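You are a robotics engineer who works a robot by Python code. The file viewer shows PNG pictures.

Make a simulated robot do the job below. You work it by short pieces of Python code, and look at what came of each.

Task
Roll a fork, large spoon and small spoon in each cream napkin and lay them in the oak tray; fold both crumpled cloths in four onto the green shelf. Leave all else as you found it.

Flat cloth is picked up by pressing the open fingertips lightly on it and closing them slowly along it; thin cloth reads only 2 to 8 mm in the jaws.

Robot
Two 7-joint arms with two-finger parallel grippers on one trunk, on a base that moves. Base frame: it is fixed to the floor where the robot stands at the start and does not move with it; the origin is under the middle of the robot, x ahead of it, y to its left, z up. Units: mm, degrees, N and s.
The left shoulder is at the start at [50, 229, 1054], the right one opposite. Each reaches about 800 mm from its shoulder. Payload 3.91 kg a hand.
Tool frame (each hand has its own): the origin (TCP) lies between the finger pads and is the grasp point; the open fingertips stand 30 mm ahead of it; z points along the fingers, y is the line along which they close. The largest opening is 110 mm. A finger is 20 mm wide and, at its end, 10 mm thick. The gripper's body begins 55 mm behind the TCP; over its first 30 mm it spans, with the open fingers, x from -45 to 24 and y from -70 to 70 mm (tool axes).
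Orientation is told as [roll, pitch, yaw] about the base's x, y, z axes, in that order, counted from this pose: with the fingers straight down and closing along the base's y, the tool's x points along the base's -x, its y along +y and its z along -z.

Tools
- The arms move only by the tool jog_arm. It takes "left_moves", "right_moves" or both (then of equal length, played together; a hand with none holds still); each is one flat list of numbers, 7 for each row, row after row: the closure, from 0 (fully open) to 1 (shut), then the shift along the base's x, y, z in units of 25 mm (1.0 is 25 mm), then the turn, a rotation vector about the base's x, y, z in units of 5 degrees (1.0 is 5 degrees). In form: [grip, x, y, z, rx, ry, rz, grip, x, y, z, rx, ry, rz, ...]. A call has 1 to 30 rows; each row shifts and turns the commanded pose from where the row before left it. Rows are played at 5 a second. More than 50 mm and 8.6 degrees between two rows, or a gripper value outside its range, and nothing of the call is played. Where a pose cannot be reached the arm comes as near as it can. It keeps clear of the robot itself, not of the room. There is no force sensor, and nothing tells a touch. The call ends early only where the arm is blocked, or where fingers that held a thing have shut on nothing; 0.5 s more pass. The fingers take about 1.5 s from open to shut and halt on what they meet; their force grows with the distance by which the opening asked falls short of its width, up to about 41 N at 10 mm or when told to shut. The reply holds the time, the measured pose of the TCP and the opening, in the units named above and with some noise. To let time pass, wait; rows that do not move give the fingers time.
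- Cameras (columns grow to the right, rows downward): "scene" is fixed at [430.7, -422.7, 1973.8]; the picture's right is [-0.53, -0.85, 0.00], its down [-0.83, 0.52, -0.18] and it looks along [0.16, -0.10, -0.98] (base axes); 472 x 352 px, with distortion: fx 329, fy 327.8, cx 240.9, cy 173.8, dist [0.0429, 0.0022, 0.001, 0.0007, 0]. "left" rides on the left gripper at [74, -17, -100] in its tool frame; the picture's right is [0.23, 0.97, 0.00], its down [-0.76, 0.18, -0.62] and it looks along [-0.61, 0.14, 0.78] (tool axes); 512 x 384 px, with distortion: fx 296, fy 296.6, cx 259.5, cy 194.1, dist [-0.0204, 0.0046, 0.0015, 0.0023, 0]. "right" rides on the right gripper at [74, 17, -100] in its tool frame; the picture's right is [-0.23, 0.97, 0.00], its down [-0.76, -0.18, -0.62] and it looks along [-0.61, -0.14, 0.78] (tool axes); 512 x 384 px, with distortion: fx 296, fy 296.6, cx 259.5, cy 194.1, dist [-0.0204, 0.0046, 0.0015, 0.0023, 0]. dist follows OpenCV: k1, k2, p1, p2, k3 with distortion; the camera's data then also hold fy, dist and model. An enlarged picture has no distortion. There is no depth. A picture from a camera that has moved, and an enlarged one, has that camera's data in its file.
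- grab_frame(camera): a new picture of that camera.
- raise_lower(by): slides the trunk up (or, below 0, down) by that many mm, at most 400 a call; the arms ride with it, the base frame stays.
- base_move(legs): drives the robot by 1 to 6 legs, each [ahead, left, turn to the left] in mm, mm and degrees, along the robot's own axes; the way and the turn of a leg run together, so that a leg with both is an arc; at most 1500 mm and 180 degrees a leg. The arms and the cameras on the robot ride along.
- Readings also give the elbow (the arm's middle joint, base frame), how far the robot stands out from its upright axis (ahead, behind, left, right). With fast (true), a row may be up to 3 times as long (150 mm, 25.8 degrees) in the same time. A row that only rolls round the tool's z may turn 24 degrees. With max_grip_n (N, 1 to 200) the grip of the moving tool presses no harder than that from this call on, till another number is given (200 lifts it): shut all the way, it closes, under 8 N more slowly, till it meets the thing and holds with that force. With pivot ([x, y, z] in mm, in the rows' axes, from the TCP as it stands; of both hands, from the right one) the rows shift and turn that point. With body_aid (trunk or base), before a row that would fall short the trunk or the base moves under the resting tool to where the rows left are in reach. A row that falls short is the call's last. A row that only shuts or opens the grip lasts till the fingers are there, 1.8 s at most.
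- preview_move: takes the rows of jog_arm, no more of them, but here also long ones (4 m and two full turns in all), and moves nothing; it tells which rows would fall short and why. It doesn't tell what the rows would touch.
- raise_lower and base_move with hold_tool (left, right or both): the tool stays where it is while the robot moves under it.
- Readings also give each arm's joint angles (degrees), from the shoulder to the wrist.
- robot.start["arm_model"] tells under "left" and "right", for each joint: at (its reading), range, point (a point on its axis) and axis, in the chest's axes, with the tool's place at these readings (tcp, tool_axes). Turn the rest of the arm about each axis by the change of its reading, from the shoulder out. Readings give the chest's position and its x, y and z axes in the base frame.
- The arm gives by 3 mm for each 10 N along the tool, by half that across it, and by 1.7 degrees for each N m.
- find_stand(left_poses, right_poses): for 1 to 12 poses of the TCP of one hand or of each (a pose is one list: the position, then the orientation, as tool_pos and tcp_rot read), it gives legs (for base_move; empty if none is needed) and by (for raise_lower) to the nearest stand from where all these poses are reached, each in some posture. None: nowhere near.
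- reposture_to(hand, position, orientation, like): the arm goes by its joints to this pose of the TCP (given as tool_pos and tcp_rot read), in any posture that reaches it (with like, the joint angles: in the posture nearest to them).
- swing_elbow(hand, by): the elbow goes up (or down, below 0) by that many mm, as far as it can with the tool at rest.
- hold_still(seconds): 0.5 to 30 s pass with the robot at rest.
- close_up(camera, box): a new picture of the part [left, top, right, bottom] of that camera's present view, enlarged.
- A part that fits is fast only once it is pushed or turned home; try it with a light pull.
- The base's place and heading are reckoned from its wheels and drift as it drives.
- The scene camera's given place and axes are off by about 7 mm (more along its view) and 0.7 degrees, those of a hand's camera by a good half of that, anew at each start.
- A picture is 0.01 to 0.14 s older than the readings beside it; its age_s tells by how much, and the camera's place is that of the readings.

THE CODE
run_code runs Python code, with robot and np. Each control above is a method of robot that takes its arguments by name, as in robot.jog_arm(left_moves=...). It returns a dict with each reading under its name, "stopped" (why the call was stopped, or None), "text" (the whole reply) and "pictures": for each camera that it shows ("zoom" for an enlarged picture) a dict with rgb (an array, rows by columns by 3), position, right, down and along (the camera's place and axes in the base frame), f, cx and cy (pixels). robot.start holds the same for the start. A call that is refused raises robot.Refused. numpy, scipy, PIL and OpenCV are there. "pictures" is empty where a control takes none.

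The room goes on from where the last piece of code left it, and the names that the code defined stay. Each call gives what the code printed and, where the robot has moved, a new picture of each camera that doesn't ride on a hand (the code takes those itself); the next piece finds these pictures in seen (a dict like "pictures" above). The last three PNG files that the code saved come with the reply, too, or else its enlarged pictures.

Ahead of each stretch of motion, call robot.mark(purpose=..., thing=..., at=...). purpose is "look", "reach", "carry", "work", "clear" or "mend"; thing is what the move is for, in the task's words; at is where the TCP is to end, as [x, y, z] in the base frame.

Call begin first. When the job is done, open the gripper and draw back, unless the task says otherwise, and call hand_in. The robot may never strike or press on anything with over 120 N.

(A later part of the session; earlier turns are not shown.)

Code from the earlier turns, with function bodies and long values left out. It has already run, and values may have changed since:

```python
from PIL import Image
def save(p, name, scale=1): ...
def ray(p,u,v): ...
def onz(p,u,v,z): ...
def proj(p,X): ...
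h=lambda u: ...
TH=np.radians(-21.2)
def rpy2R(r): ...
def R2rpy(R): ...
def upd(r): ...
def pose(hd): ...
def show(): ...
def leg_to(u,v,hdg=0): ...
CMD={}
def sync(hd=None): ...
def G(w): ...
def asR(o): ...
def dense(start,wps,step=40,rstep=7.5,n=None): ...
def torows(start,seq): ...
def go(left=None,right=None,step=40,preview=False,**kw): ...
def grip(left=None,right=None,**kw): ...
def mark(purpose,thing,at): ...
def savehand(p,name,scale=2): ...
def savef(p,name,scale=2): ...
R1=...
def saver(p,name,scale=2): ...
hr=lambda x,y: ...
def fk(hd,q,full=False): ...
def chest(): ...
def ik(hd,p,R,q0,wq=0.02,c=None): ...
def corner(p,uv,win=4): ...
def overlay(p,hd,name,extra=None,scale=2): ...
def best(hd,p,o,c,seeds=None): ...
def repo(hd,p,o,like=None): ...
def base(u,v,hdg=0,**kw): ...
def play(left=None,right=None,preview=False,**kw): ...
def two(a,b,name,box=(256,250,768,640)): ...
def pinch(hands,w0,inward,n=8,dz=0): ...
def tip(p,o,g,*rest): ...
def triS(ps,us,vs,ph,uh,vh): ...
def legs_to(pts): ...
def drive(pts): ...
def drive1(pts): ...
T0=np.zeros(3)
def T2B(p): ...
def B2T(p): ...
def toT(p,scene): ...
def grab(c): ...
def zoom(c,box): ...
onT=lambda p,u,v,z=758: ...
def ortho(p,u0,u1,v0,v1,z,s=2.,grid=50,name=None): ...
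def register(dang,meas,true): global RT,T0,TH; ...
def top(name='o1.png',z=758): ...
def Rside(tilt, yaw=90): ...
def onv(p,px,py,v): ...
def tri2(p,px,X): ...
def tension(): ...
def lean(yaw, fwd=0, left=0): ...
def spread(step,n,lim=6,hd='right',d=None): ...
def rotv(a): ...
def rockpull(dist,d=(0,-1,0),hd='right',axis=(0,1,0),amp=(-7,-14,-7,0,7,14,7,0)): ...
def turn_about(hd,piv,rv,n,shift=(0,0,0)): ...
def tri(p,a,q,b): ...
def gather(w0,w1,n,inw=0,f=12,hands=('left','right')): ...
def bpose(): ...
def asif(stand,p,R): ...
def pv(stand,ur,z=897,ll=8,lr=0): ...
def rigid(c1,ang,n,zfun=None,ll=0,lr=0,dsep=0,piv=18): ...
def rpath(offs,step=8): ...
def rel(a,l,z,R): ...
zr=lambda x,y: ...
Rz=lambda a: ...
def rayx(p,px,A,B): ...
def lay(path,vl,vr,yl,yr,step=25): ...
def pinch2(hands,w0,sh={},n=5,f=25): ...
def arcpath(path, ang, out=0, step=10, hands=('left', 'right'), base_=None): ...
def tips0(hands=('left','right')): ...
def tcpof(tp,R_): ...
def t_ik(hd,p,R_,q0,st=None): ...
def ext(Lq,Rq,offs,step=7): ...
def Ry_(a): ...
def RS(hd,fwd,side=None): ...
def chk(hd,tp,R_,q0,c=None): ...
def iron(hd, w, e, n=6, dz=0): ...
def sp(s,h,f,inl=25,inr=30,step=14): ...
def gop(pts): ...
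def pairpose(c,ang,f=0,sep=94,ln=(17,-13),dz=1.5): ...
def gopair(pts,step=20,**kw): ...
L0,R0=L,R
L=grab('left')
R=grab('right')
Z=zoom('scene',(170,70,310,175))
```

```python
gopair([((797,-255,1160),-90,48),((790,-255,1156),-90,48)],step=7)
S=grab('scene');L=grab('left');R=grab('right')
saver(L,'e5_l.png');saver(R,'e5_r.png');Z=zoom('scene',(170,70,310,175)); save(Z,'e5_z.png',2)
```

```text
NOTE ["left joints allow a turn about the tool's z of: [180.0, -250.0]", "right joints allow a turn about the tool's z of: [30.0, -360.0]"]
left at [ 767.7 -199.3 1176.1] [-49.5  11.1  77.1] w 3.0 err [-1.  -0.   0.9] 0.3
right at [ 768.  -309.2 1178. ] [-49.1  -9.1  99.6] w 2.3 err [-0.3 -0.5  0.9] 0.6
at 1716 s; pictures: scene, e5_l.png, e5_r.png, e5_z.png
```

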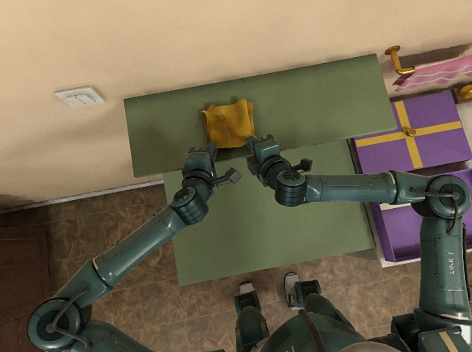

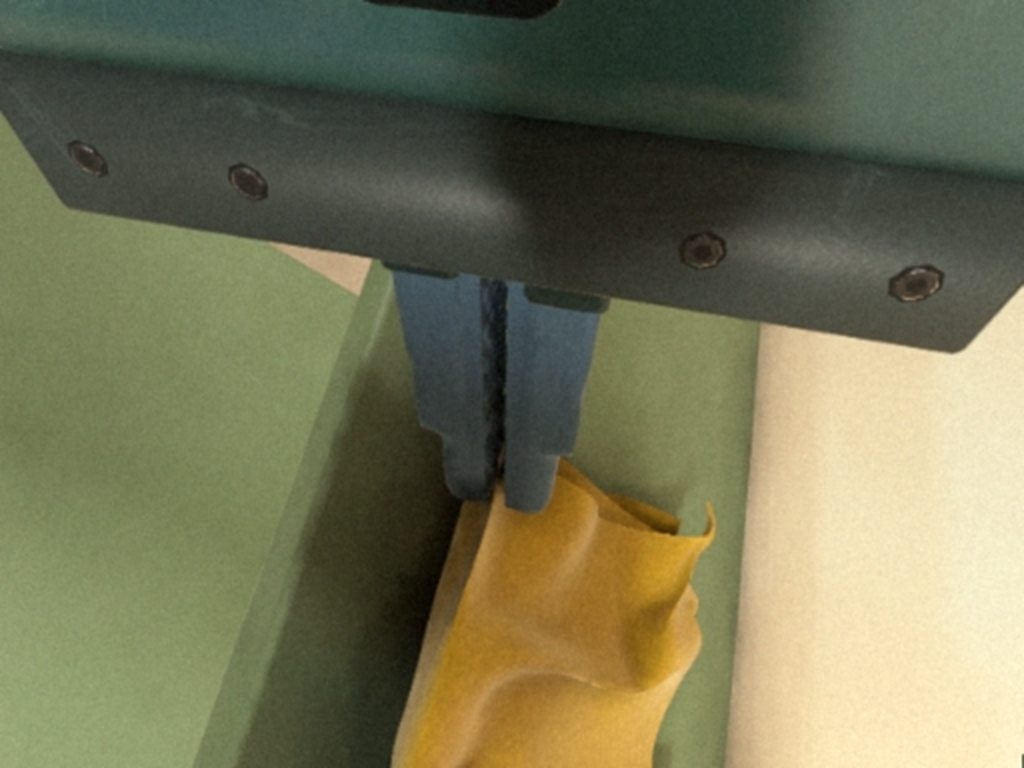

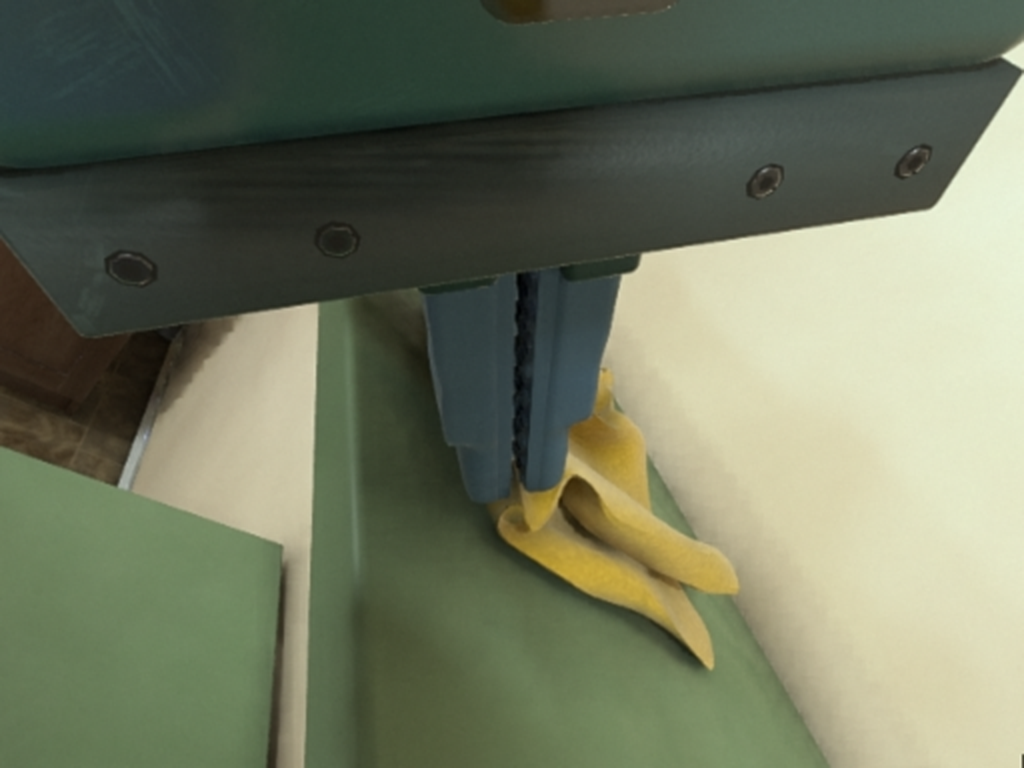

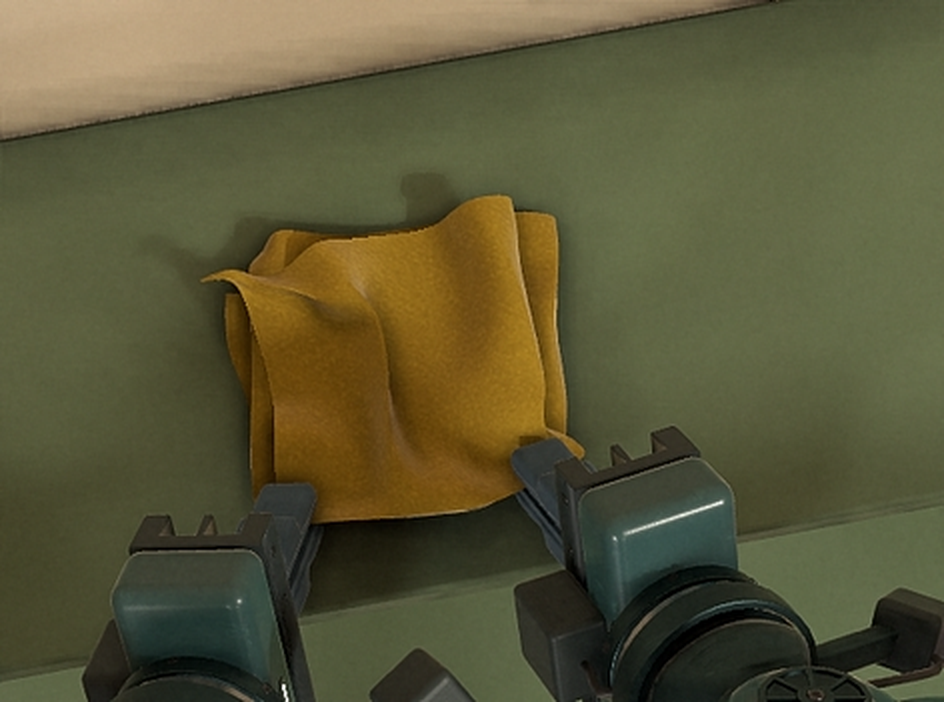

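```python
mark('clear','yellow cloth on the green shelf',(690,-255,1230))
seq={}
for hd in('left','right'):
    p,R_,g=CMD[hd]; y=R_[:,1]*np.sign(R_[2,1])
    seq[hd]=[(p+y*2.5*(i+1),R_,G(3+5*(i+1))) for i in range(3)]+[(p+y*7.5,R_,G(18))]*2
play(**seq)
L=grab('left');R=grab('right');two(L,R,'e6_h0.png')
seq={}
for hd,sg in(('left',1),('right',-1)):
    p,R_,g=CMD[hd]
    seq[hd]=[(p+[-22,sg*4,3],R_,G(20),9),(p+[-70,sg*25,35],R_,G(25),25)]
go(**seq)
S=grab('scene');L=grab('left');R=grab('right')
Z=zoom('scene',(170,70,310,175)); save(Z,'e6_z.png',2); saver(R,'e6_r.png'); saver(L,'e6_l.png')
```

```text
NOTE ["left joints allow a turn about the tool's z of: [180.0, -250.0]", "right joints allow a turn about the tool's z of: [30.0, -360.0]"]
left at [ 772.6 -199.1 1181.8] [-49.5  11.2  77.2] w 17.8 err [-1.1  0.2  1. ] 0.2
right at [ 772.4 -309.3 1183.7] [-49.   -8.7  99.6] w 18.2 err [-0.9 -0.6  1.1] 0.3
NOTE ["left joints allow a turn about the tool's z of: [170.0, -200.0]", "right joints allow a turn about the tool's z of: [30.0, -360.0]"]
left at [ 702.9 -174.6 1216.7] [-49.5  11.3  77.1] w 23.4 err [-0.8 -0.3  0.9] 0.2
right at [ 702.6 -334.6 1218.5] [-48.9  -8.9  99.6] w 25.7 err [-0.7 -0.9  0.9] 0.3
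at 1719 s; pictures: scene, e6_z.png, e6_r.png, e6_l.png
```

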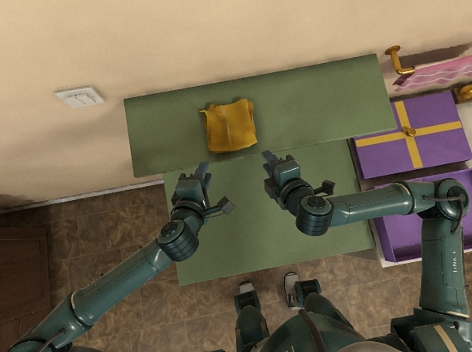

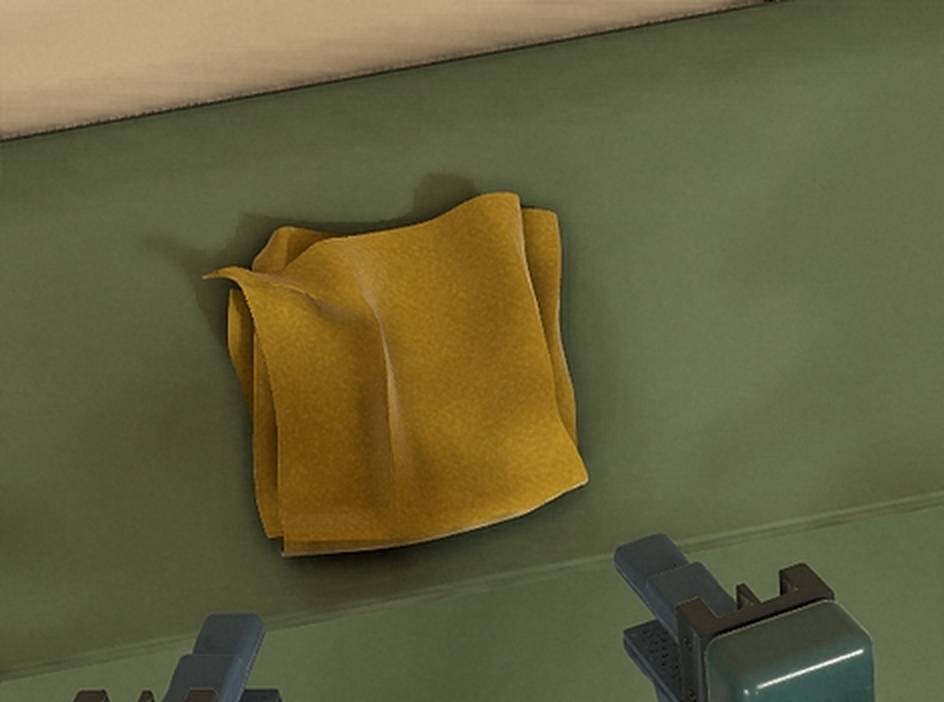

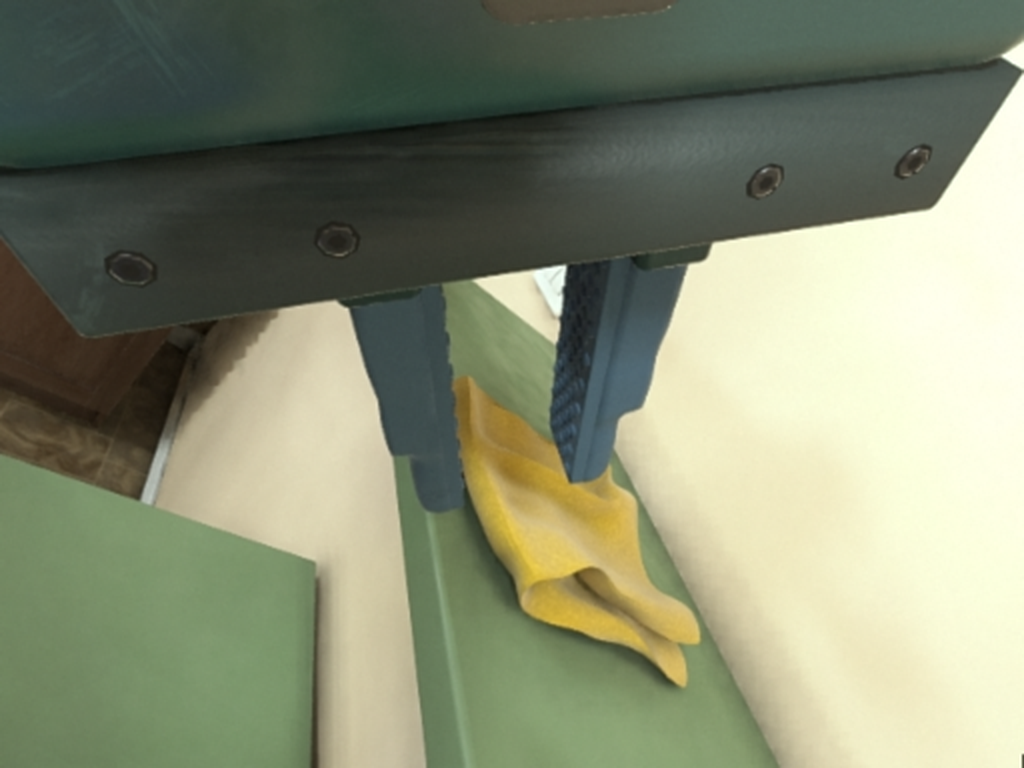

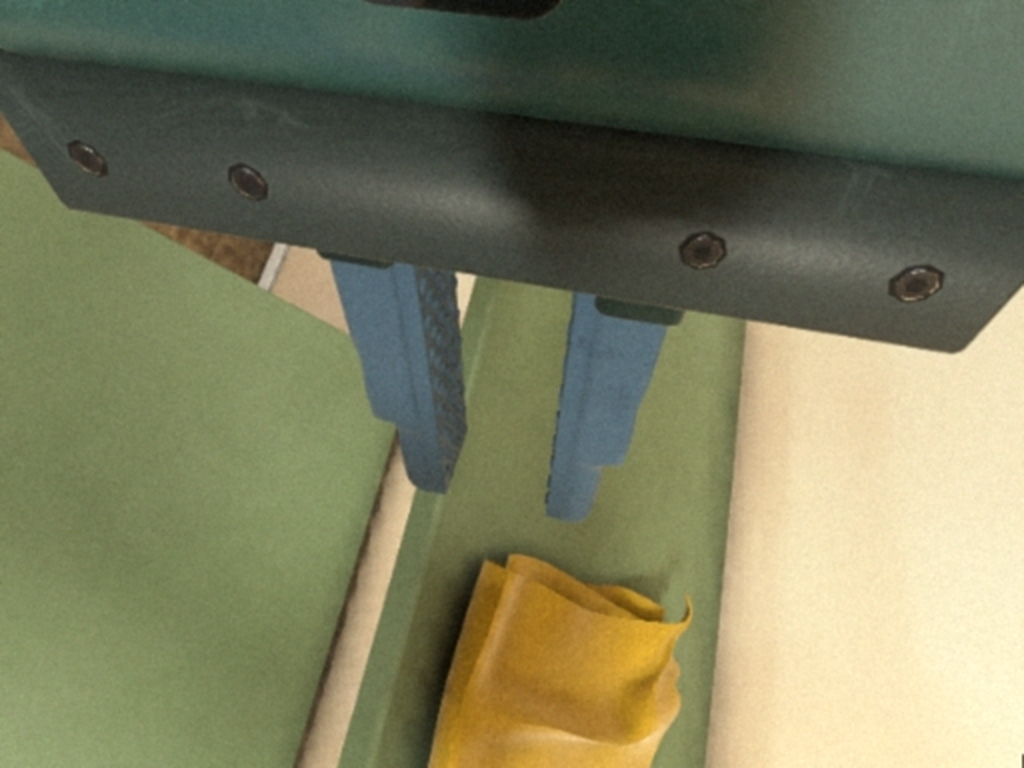

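```python
print('corner',tri(Z,(101,138),L,hr(687,597)))
print('front-left top',tri(Z,(282/2,555/2),L,hr(510,557)))
print('back-right top',tri(Z,(516/2,197/2),R,hr(697,642)),'back-right low',tri(Z,(555/2,213/2),R,hr(684,686)),'front right',tri(Z,(587/2,482/2),R,hr(522,598)))
ZL=zoom('left',(140,0,300,120)); saver(ZL,'e7_zl.png',2)
ZR=zoom('right',(140,30,300,200)); saver(ZR,'e7_zr.png',2)
ortho(Z,740,960,-350,-150,1150,4,grid=25,name='e7_o.png');
```

```text
corner (array([ 901., -190., 1151.]), np.float64(3.7))
front-left top (array([ 784., -199., 1146.]), np.float64(1.7))
back-right top (array([ 906., -314., 1156.]), np.float64(3.6)) back-right low (array([ 902., -329., 1143.]), np.float64(4.3)) front right (array([ 788., -320., 1150.]), np.float64(3.7))
at 1719 s; pictures: e7_zl.png, e7_zr.png, e7_o.png
```

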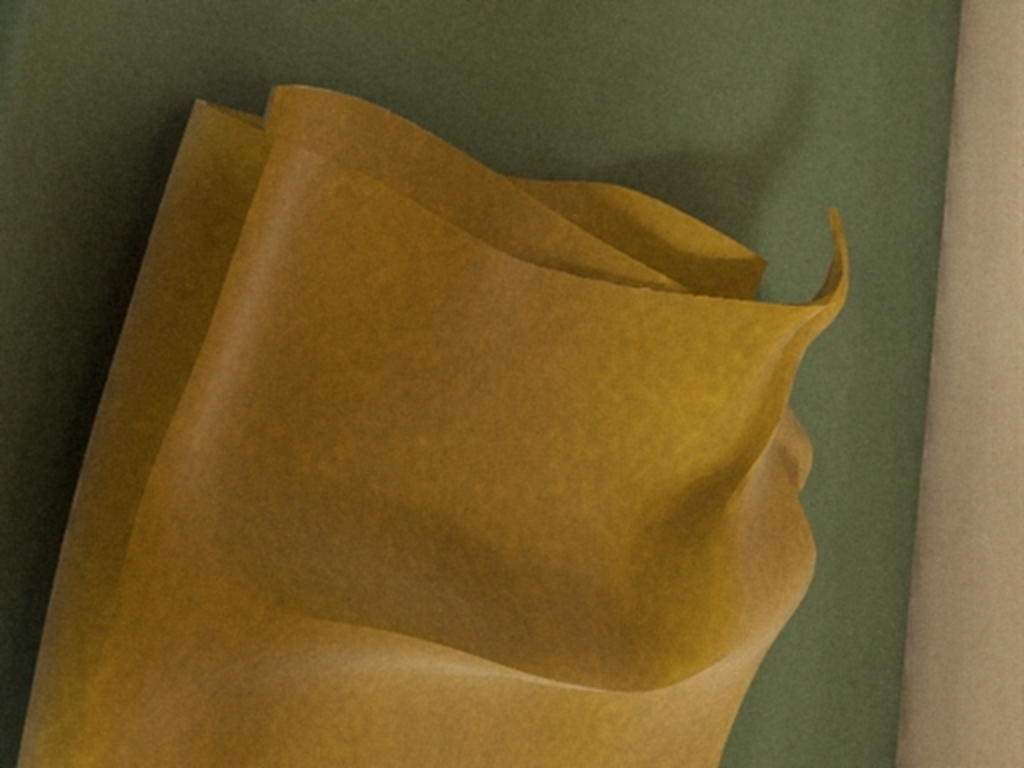

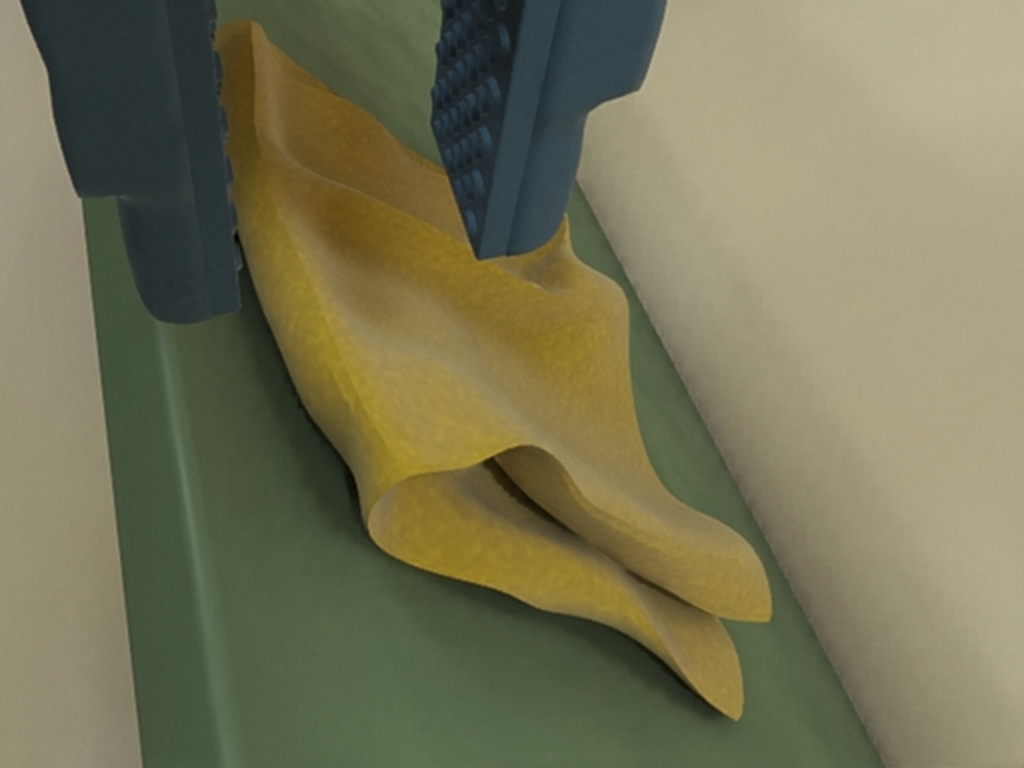

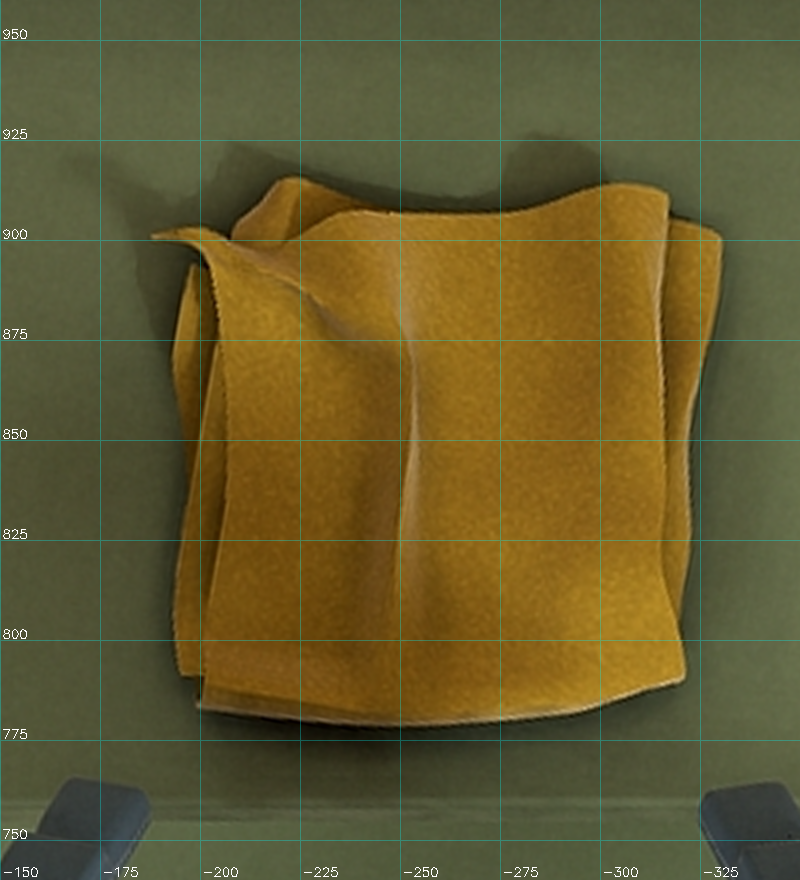

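```python
import os, glob
fs=sorted(glob.glob('*.png'),key=os.path.getmtime)
from PIL import ImageDraw
def sheet(names,out,w=200,h=150,cols=9):
    rows=int(np.ceil(len(names)/cols)); im=Image.new('RGB',(cols*w,rows*h))
    for i,n in enumerate(names):
        t=Image.open(n).convert('RGB'); t.thumbnail((w,h)); im.paste(t,((i%cols)*w,(i//cols)*h)); ImageDraw.Draw(im).text(((i%cols)*w+3,(i//cols)*h+3),n,fill=(255,0,0))
    im.save(out)
sheet([f for f in fs if f[:3] in('d4_','d5_')],'sheet1.png')
sheet([f for f in fs if f[:3] in('d6_','d7_')],'sheet2.png')
sheet(fs[:72],'sheet0.png')
print(fs[:72])
```

```text
['scene.png', 'left_r.png', 'o3.png', 'two0.png', 'two.png', 'o2.png', 'left0.png', 'two2.png', 'z1.png', 'z2.png', 'z3.png', 'left.png', 'right.png', 'o1.png', 'r_top.png', 'r_L.png', 'r_R.png', 'r_oL.png', 'r_oR.png', 's_L.png', 's_R.png', 's_top.png', 't_L.png', 't_R.png', 't_top.png', 'u_L.png', 'u_R.png', 'u_top.png', 'v_L0.png', 'v_L1.png', 'w_L.png', 'w_Z.png', 'x_L.png', 'x_R.png', 'x_Z.png', 'y_L.png', 'y_R.png', 'y_L2.png', 'z_L.png', 'z_R.png', 'z_top.png', 'a1_R.png', 'a1_top.png', 'a2_R0.png', 'a2_R.png', 'a2_L.png', 'a3_R.png', 'a3_L.png', 'a3_z.png', 'a3_top.png', 'a3_z2.png', 'a4_R0.png', 'a4_R.png', 'a4_L.png', 'a5_R.png', 'a5_L.png', 'a5_Z.png', 'a6_R.png', 'a6_L.png', 'a6_top.png', 'a6_z.png', 'a6_top2.png', 'a7_R0.png', 'a7_R.png', 'a8_R.png', 'a8_L.png', 'a8_Z.png', 'a9_R.png', 'a9_top.png', 'b1_R.png', 'b1_z.png', 'b1_top.png']
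at 1719 s; pictures: sheet1.png, sheet2.png, sheet0.png
```

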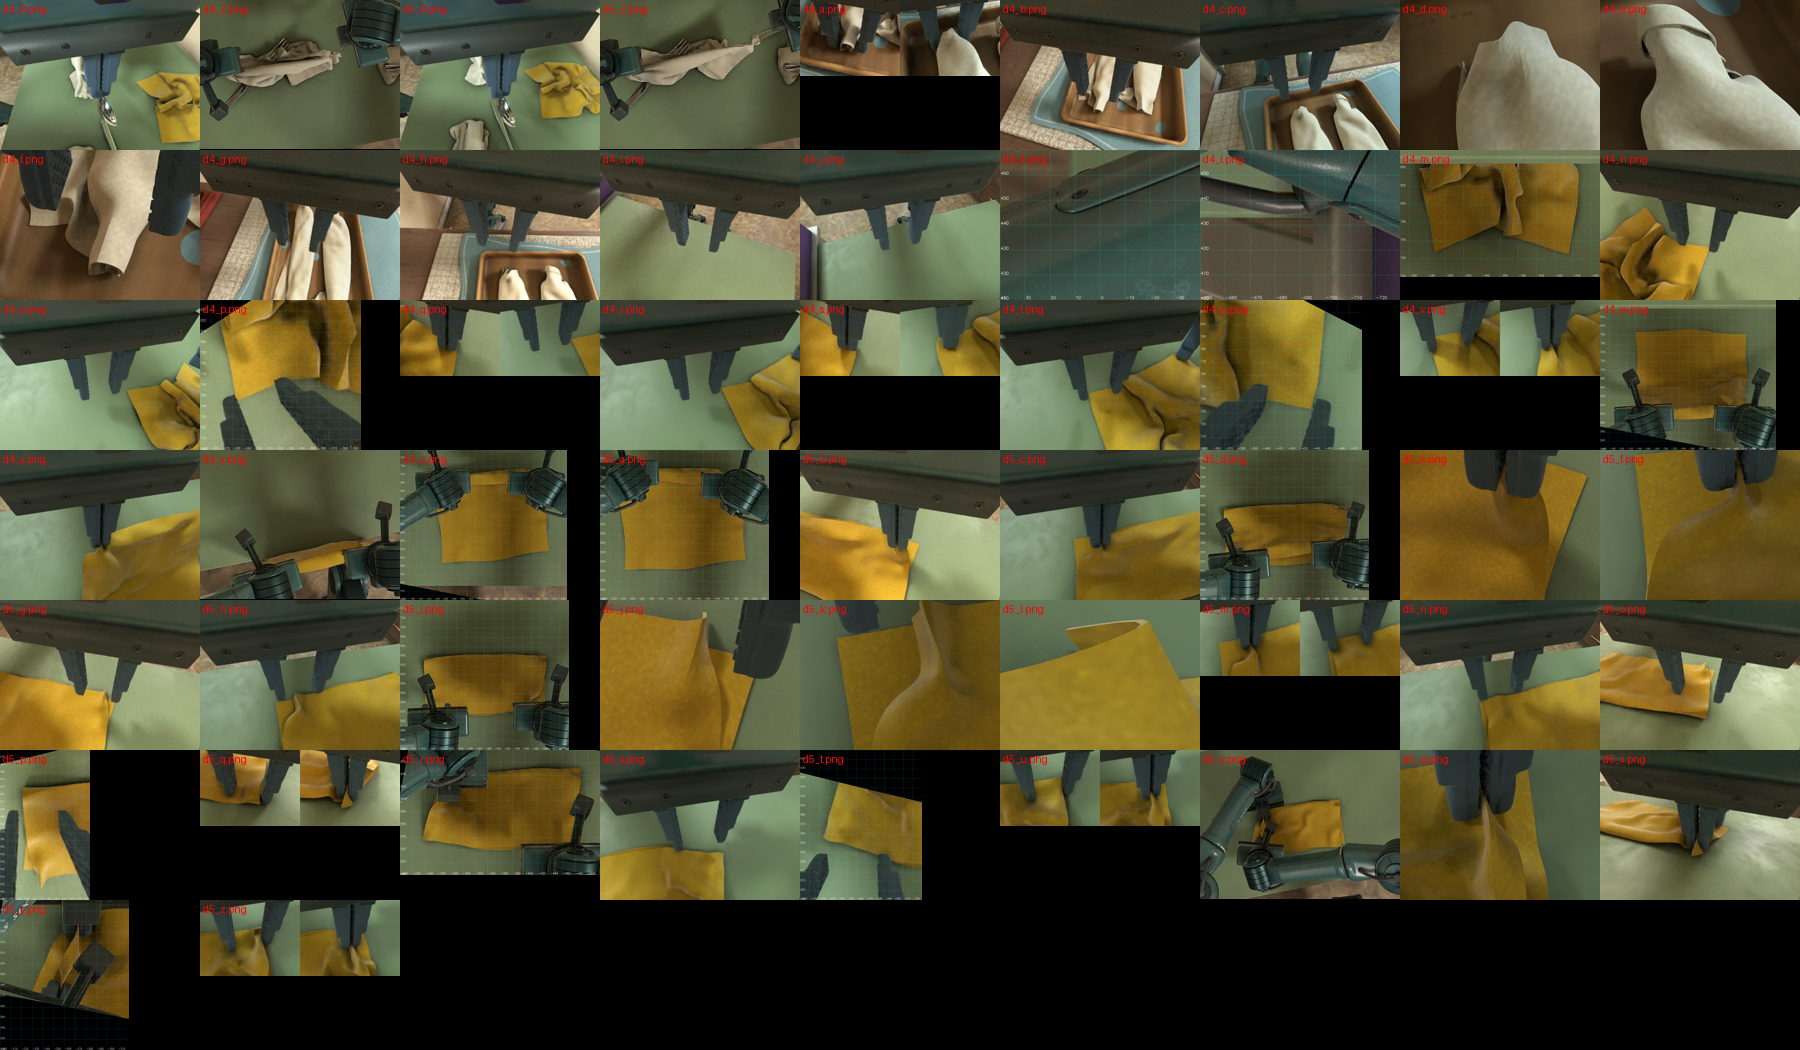

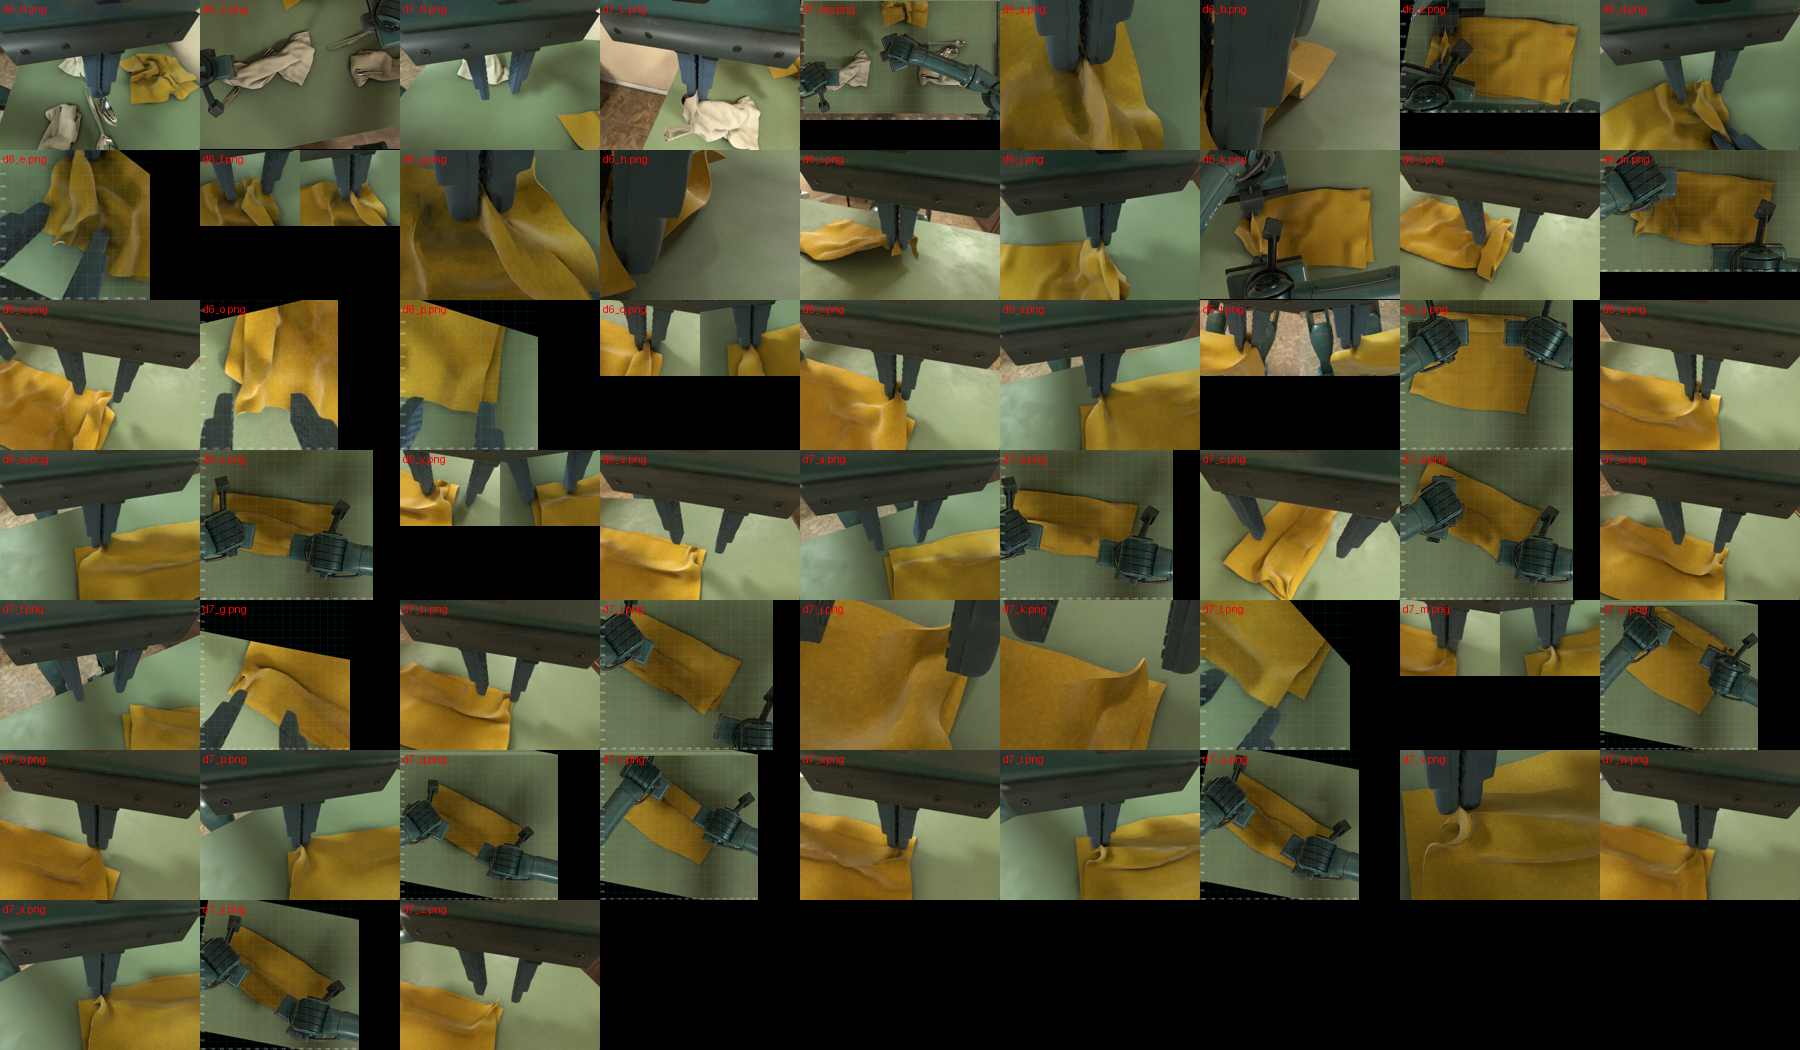

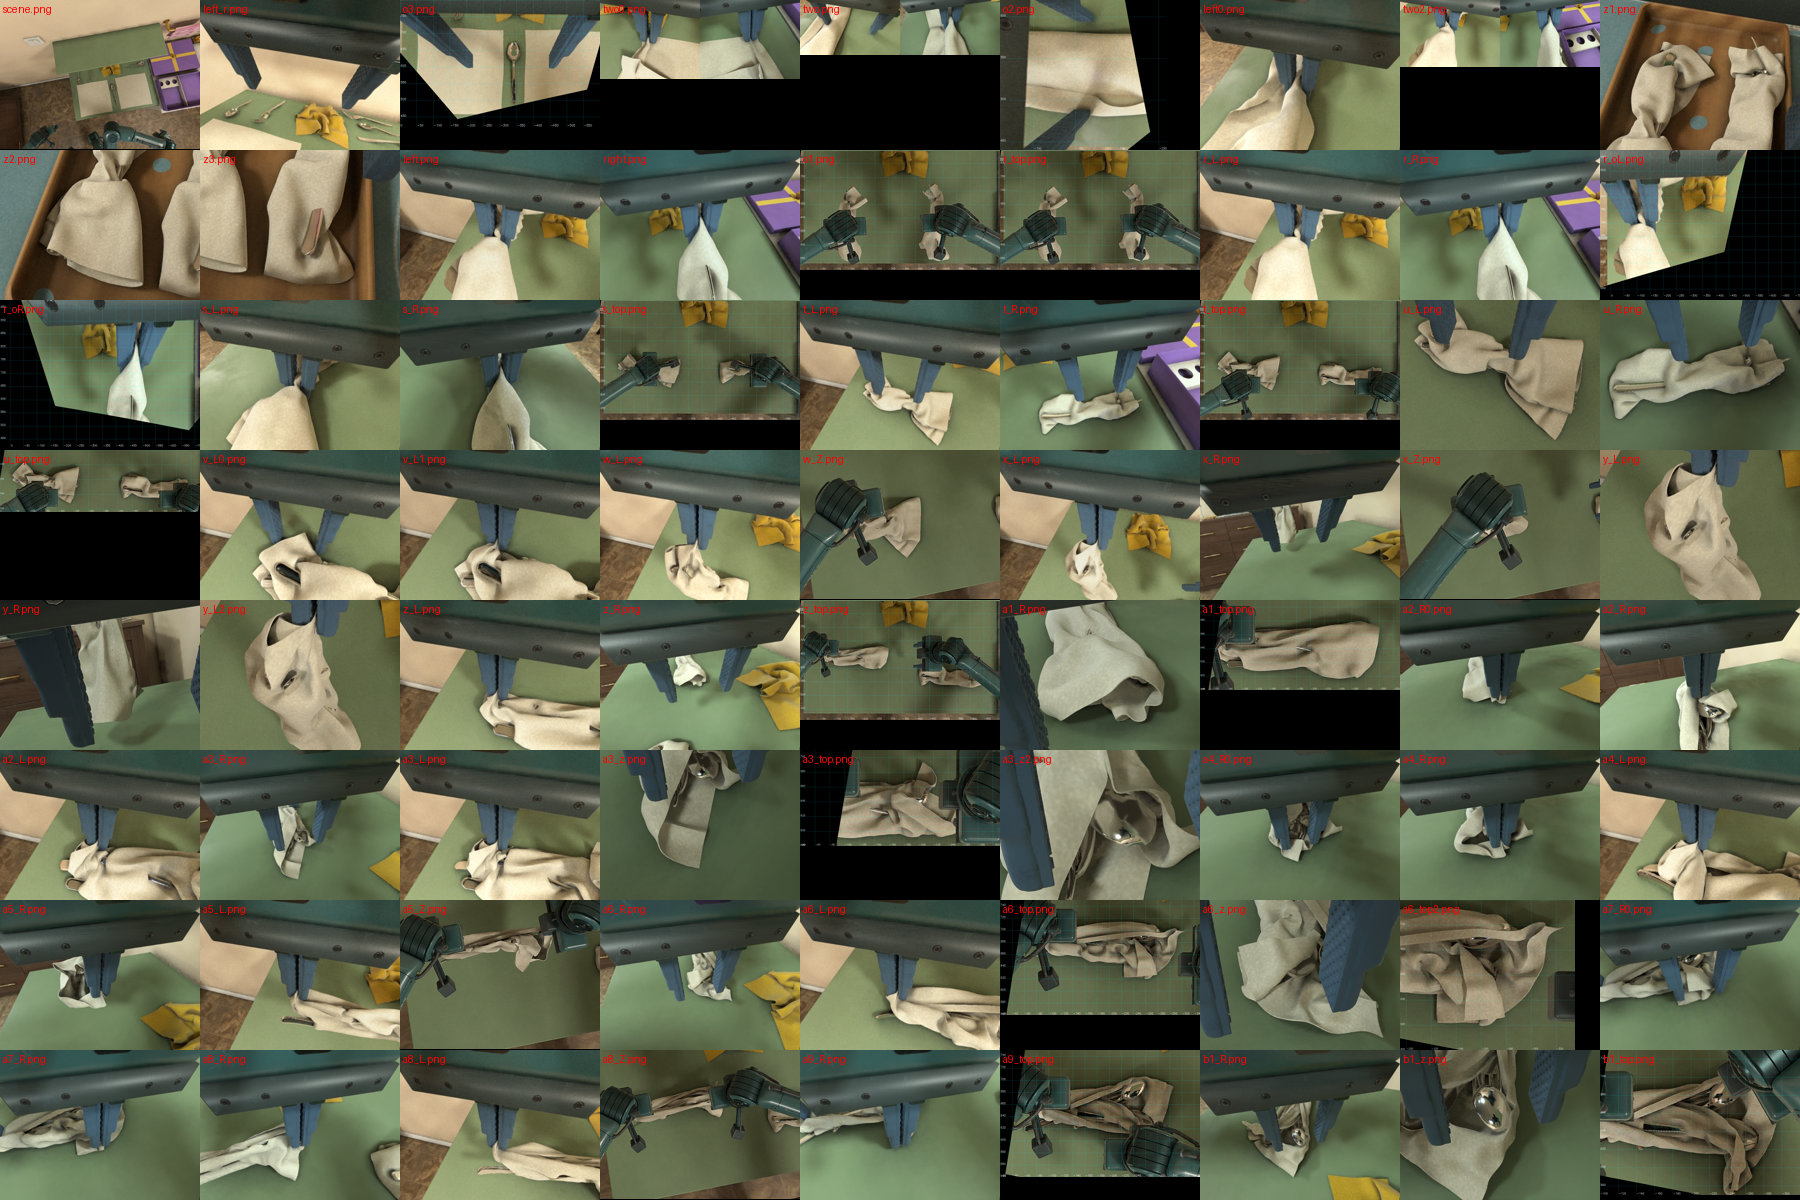

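```python
def proj(p,X):
    X=np.array(X,float)-np.array(p['position']); c=np.array([X@np.array(p['right']),X@np.array(p['down']),X@np.array(p['along'])])
    return c[0]/c[2]*p['f']+p['cx'],c[1]/c[2]*p['f']+p['cy'],c[2]
found=[]
def scan(name,o,d=0):
    if isinstance(o,dict) and 'rgb' in o and 'position' in o:
        x,y,zz=proj(o,(570,-1440,780)); H,W=np.asarray(o['rgb']).shape[:2]
        if zz>0 and 0<x<W and 0<y<H: found.append((name,o)); print(name,round(x),round(y),round(zz),np.round(o['position']))
    elif d<2 and isinstance(o,dict):
        for k,v in list(o.items()): scan(f'{name}[{k}]',v,d+1)
    elif d<2 and isinstance(o,(list,tuple)) and len(o)<50:
        for k,v in enumerate(o): scan(f'{name}[{k}]',v,d+1)
for k,v in list(globals().items()):
    if k!='found' and not k.startswith('_'): scan(k,v)
print(len(found))
```

```text
seen[scene] 441 65 1295 [ 431. -423. 1974.]
S0 441 65 1295 [ 431. -423. 1974.]
R1 420 143 810 [  19. -792. 1160.]
S1 441 65 1295 [ 431. -423. 1974.]
4
at 1719 s; pictures: none, as the robot has not moved
```

```python
saver(R1,'e8_r1.png'); print({k:(np.round(v,2) if k!='rgb' else 0) for k,v in R1.items() if k in('position','along','right','down')})
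print(T0,np.degrees(TH))
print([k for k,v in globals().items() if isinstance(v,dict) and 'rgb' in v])
```

```text
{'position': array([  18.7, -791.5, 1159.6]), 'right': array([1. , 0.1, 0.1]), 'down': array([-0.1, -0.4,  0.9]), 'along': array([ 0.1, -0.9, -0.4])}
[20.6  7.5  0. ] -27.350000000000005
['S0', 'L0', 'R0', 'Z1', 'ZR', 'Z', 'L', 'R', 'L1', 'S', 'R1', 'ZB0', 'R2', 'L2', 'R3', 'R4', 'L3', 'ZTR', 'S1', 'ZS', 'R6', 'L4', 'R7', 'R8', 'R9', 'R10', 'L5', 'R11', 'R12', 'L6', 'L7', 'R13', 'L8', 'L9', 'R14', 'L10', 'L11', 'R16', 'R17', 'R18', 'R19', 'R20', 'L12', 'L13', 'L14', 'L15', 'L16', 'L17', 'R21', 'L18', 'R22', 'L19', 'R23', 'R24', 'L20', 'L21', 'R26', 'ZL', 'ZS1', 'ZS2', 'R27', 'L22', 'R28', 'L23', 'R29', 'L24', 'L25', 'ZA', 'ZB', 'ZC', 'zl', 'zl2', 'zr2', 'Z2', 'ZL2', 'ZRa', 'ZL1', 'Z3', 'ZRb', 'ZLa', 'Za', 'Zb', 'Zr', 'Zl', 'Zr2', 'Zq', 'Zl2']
at 1719 s; pictures: e8_r1.png
```

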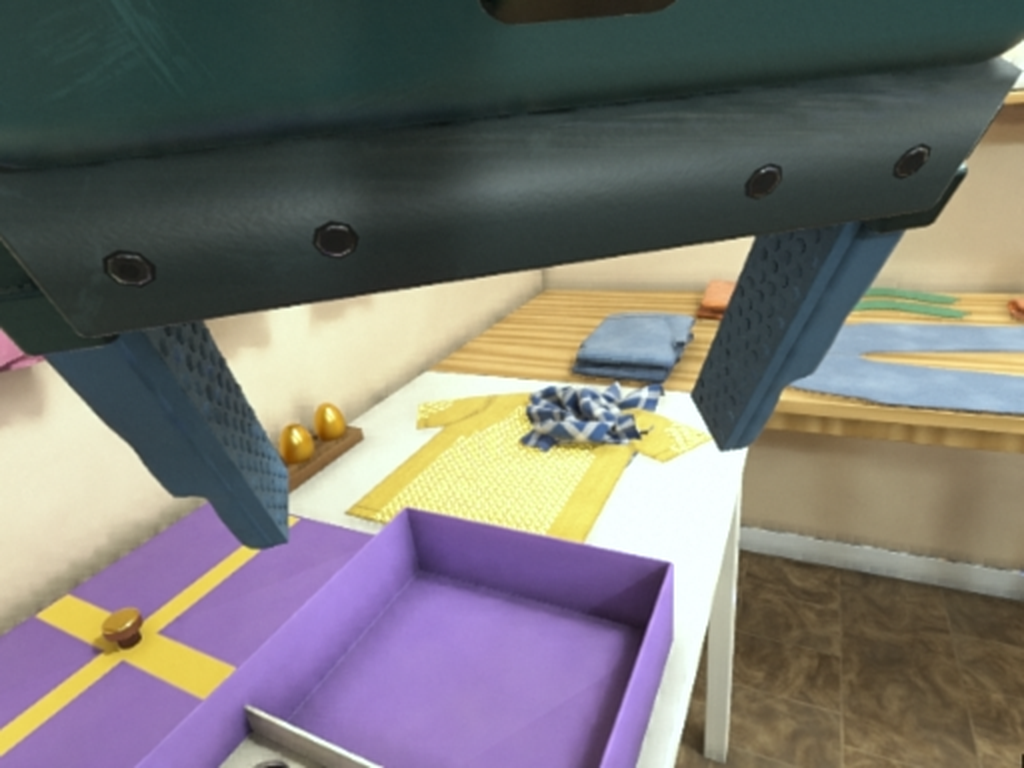

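```python
stand=(120,-1210,0)
mark('reach','blue checked crumpled cloth',(560,-1430,990))
pl,Rl=asif(stand,(510,-1160,965+225),lean(170,18,-12)); pr,Rr=asif(stand,(560,-1440,965+225),lean(180,20,0))
print(pl,pr)
go(left=[tip((660,-200,1215),lean(120,35,5),G(45)),tip(pl,Rl,G(70))],right=[tip((670,-420,1215),lean(125,38,-8),G(50)),tip(pr,Rr,G(100))],step=40)
r=upd(robot.raise_lower(by=-225)); sync(); show()
drive1([(118,-385,0),stand])
L=grab('left');R=grab('right'); saver(L,'e9_l.png'); saver(R,'e9_r.png')
```

```text
[ 599.1 -286.9 1190. ] [ 649.3 -566.8 1190. ]
NOTE ["left joints allow a turn about the tool's z of: [250.0, -90.0]", "right joints allow a turn about the tool's z of: [110.0, -230.0]"]
left at [ 589.7 -281.8 1218.9] [  9.   19.3 171.7] w 70.3 err [-0.2 -1.   1. ] 0.4
right at [ 638.3 -567.1 1218.9] [ -0.6  20.  179.6] w 100.0 err [-0.7 -0.3  0.7] 0.6
left [ 590.  -280.7  994.9] [  8.7  19.5 171.3] w 70.3 q [116.0, 35.5, -92.4, 122.1, -82.6, 77.0, 78.0] elb [ 494.2   55.7 1165.1]
right [ 638.8 -567.3  994.7] [ -0.5  20.1 179.5] w 100.0 q [104.4, 58.5, -82.0, 119.8, -90.9, 93.9, 61.6] elb [ 428.2 -820.4 1097. ]
base [ 209.1 -337.2] 0.1 chest z 1050.3 t 1725.0 stopped None out [490.0, 300.0, 450.0, 550.0]
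left [ 498.6 -329.6  994. ] [  8.7  19.5 171. ] w 70.3 q [115.9, 35.5, -92.4, 122.3, -82.7, 77.0, 78.2] elb [ 405.3    7.6 1165. ]
right [ 546.4 -616.1  994. ] [ -0.5  20.  179.2] w 100.0 q [104.3, 58.5, -82.1, 119.9, -91.0, 93.8, 61.6] elb [ 335.1 -868.5 1097.1]
base [ 117.3 -379.8] -0.4 chest z 1050.1 t 1726.5 stopped None out [490.0, 300.0, 450.0, 550.0]
time_s: 1732.6
left_tool_pos: [230.5, -674.1, 993.8]
left_tcp_rot: [8.7, 19.5, 143.6]
left_gripper_width: 70.3
left_joint angles: [115.9, 35.5, -92.4, 122.3, -82.7, 77.0, 78.2]
left_elbow: [303.1, -332.2, 1165.1]
right_tool_pos: [140.6, -950.4, 993.7]
right_tcp_rot: [-0.5, 20.0, 151.7]
right_gripper_width: 100.0
right_joint angles: [104.3, 58.5, -82.1, 119.9, -91.0, 93.8, 61.6]
right_elbow: [-163.1, -1077.1, 1097.0]
trunk travel left (down, up): [-270.0, 233.0]
robot x, y, heading: [-135.2, -543.9, -27.6]
stands out: [490.0, 300.0, 450.0, 550.0]
chest position: [-135.0, -545.8, 1050.2]
chest axes: [[0.8847, -0.4661, 0.0], [0.4661, 0.8847, 0.0], [0.0, 0.0, 1.0]]
stopped in leg 1: the robot was blocked (the scanner: something stands in the base's way); the commanded pose is now the measured one
left [ 499.6 -509.   993.8] [  8.7  19.5 170.9] w 70.3 q [115.9, 35.5, -92.4, 122.3, -82.7, 77.0, 78.2] elb [ 407.  -171.9 1165.1]
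right [ 546.7 -795.7  993.7] [ -0.5  20.  179.1] w 100.0 q [104.3, 58.5, -82.1, 119.9, -91.0, 93.8, 61.6] elb [  335.1 -1047.7  1097. ]
base [ 114.9 -561.3] -0.2 chest z 1050.2 t 1732.6 stopped stopped in leg 1: the robot was blocked (the scanner: something stands in the base's way); the commanded pose is now the measured one out [490.0, 300.0, 450.0, 550.0]
at 1733 s; pictures: scene, e9_l.png, e9_r.png
```

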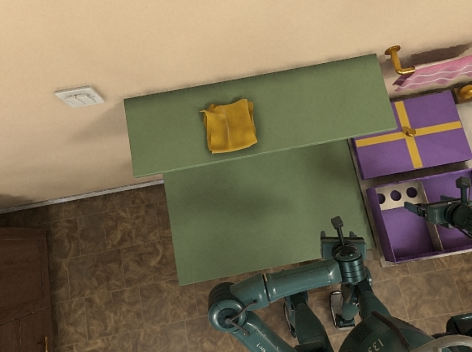

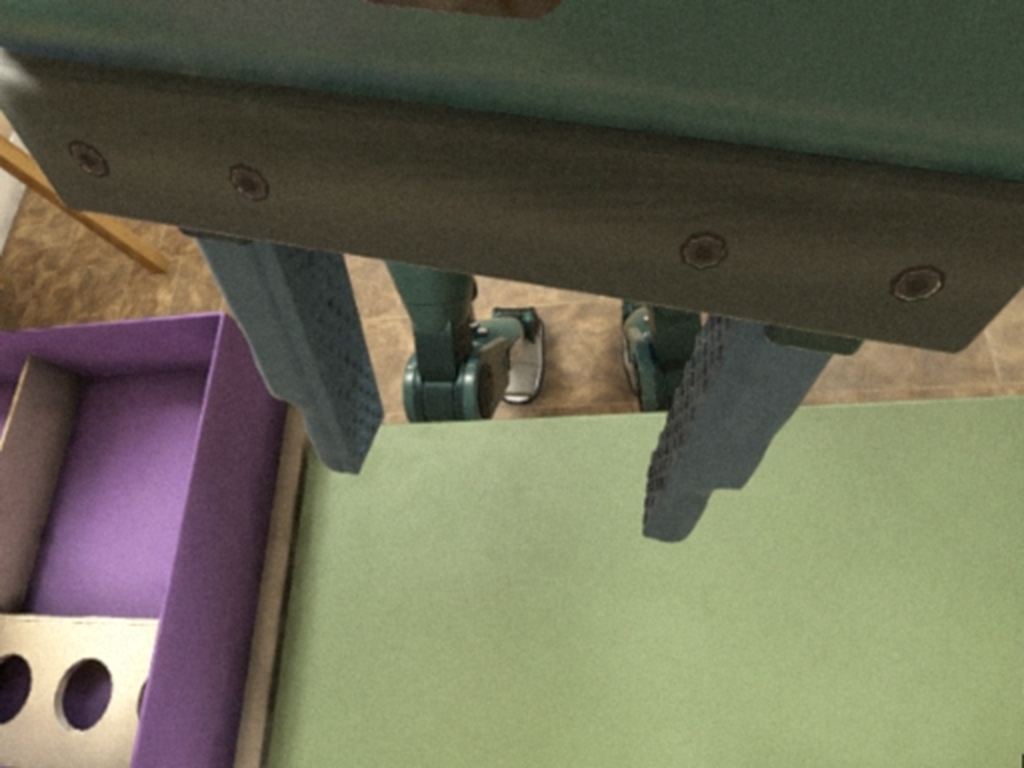

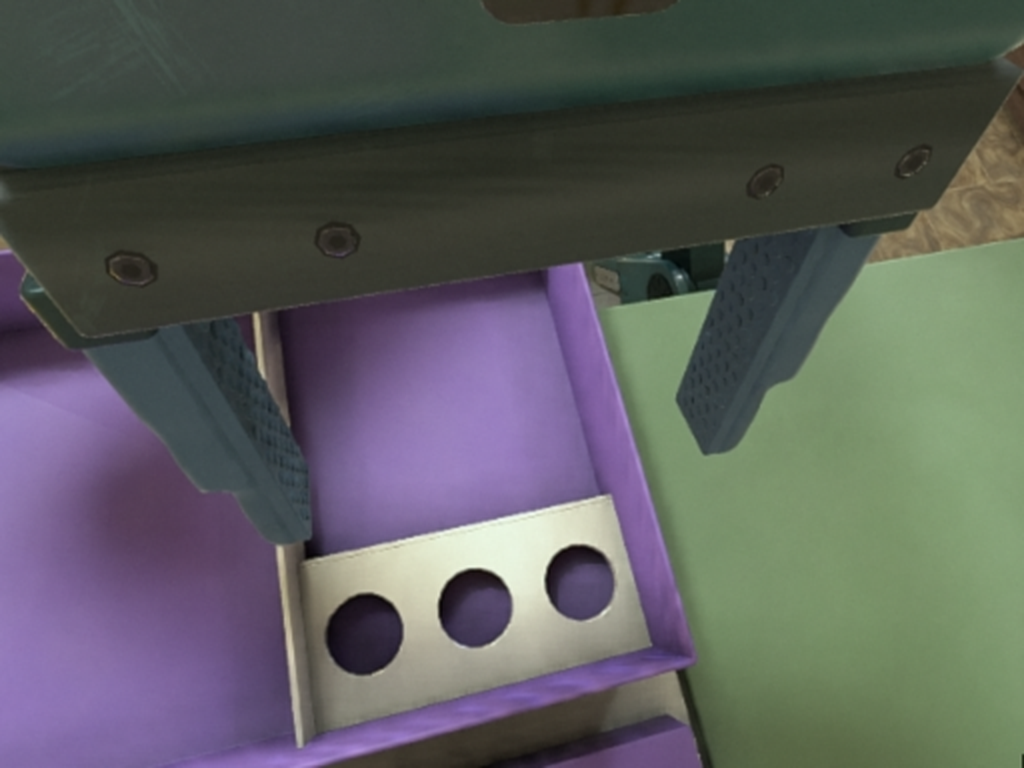

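```python
drive1([(40,-575,0),(40,-1000,0)])
L=grab('left');R=grab('right'); saver(L,'f1_l.png'); saver(R,'f1_r.png')
```

```text
left [ 424.2 -521.6  994. ] [  8.7  19.5 171. ] w 70.3 q [115.9, 35.5, -92.4, 122.3, -82.7, 77.0, 78.2] elb [ 331.3 -184.9 1165. ]
right [ 471.7 -808.2  994. ] [ -0.5  20.1 179.1] w 100.0 q [104.3, 58.6, -82.1, 119.9, -91.0, 93.8, 61.6] elb [  259.9 -1060.5  1096.9]
base [  42.2 -574.5] -0.4 chest z 1050.2 t 1733.9 stopped None out [490.0, 300.0, 450.0, 550.0]
left [ 419.5 -943.3  993.8] [  8.7  19.4 170.6] w 70.3 q [115.9, 35.5, -92.4, 122.2, -82.7, 77.0, 78.2] elb [ 328.7 -606.3 1165.2]
right [  464.9 -1230.2   993.8] [ -0.5  20.  178.7] w 100.0 q [104.3, 58.6, -82.1, 119.9, -91.0, 93.8, 61.6] elb [  250.8 -1480.9  1096.9]
base [  36.  -995.4] -0.9 chest z 1050.3 t 1738.2 stopped None out [490.0, 300.0, 450.0, 550.0]
at 1738 s; pictures: scene, f1_l.png, f1_r.png
```

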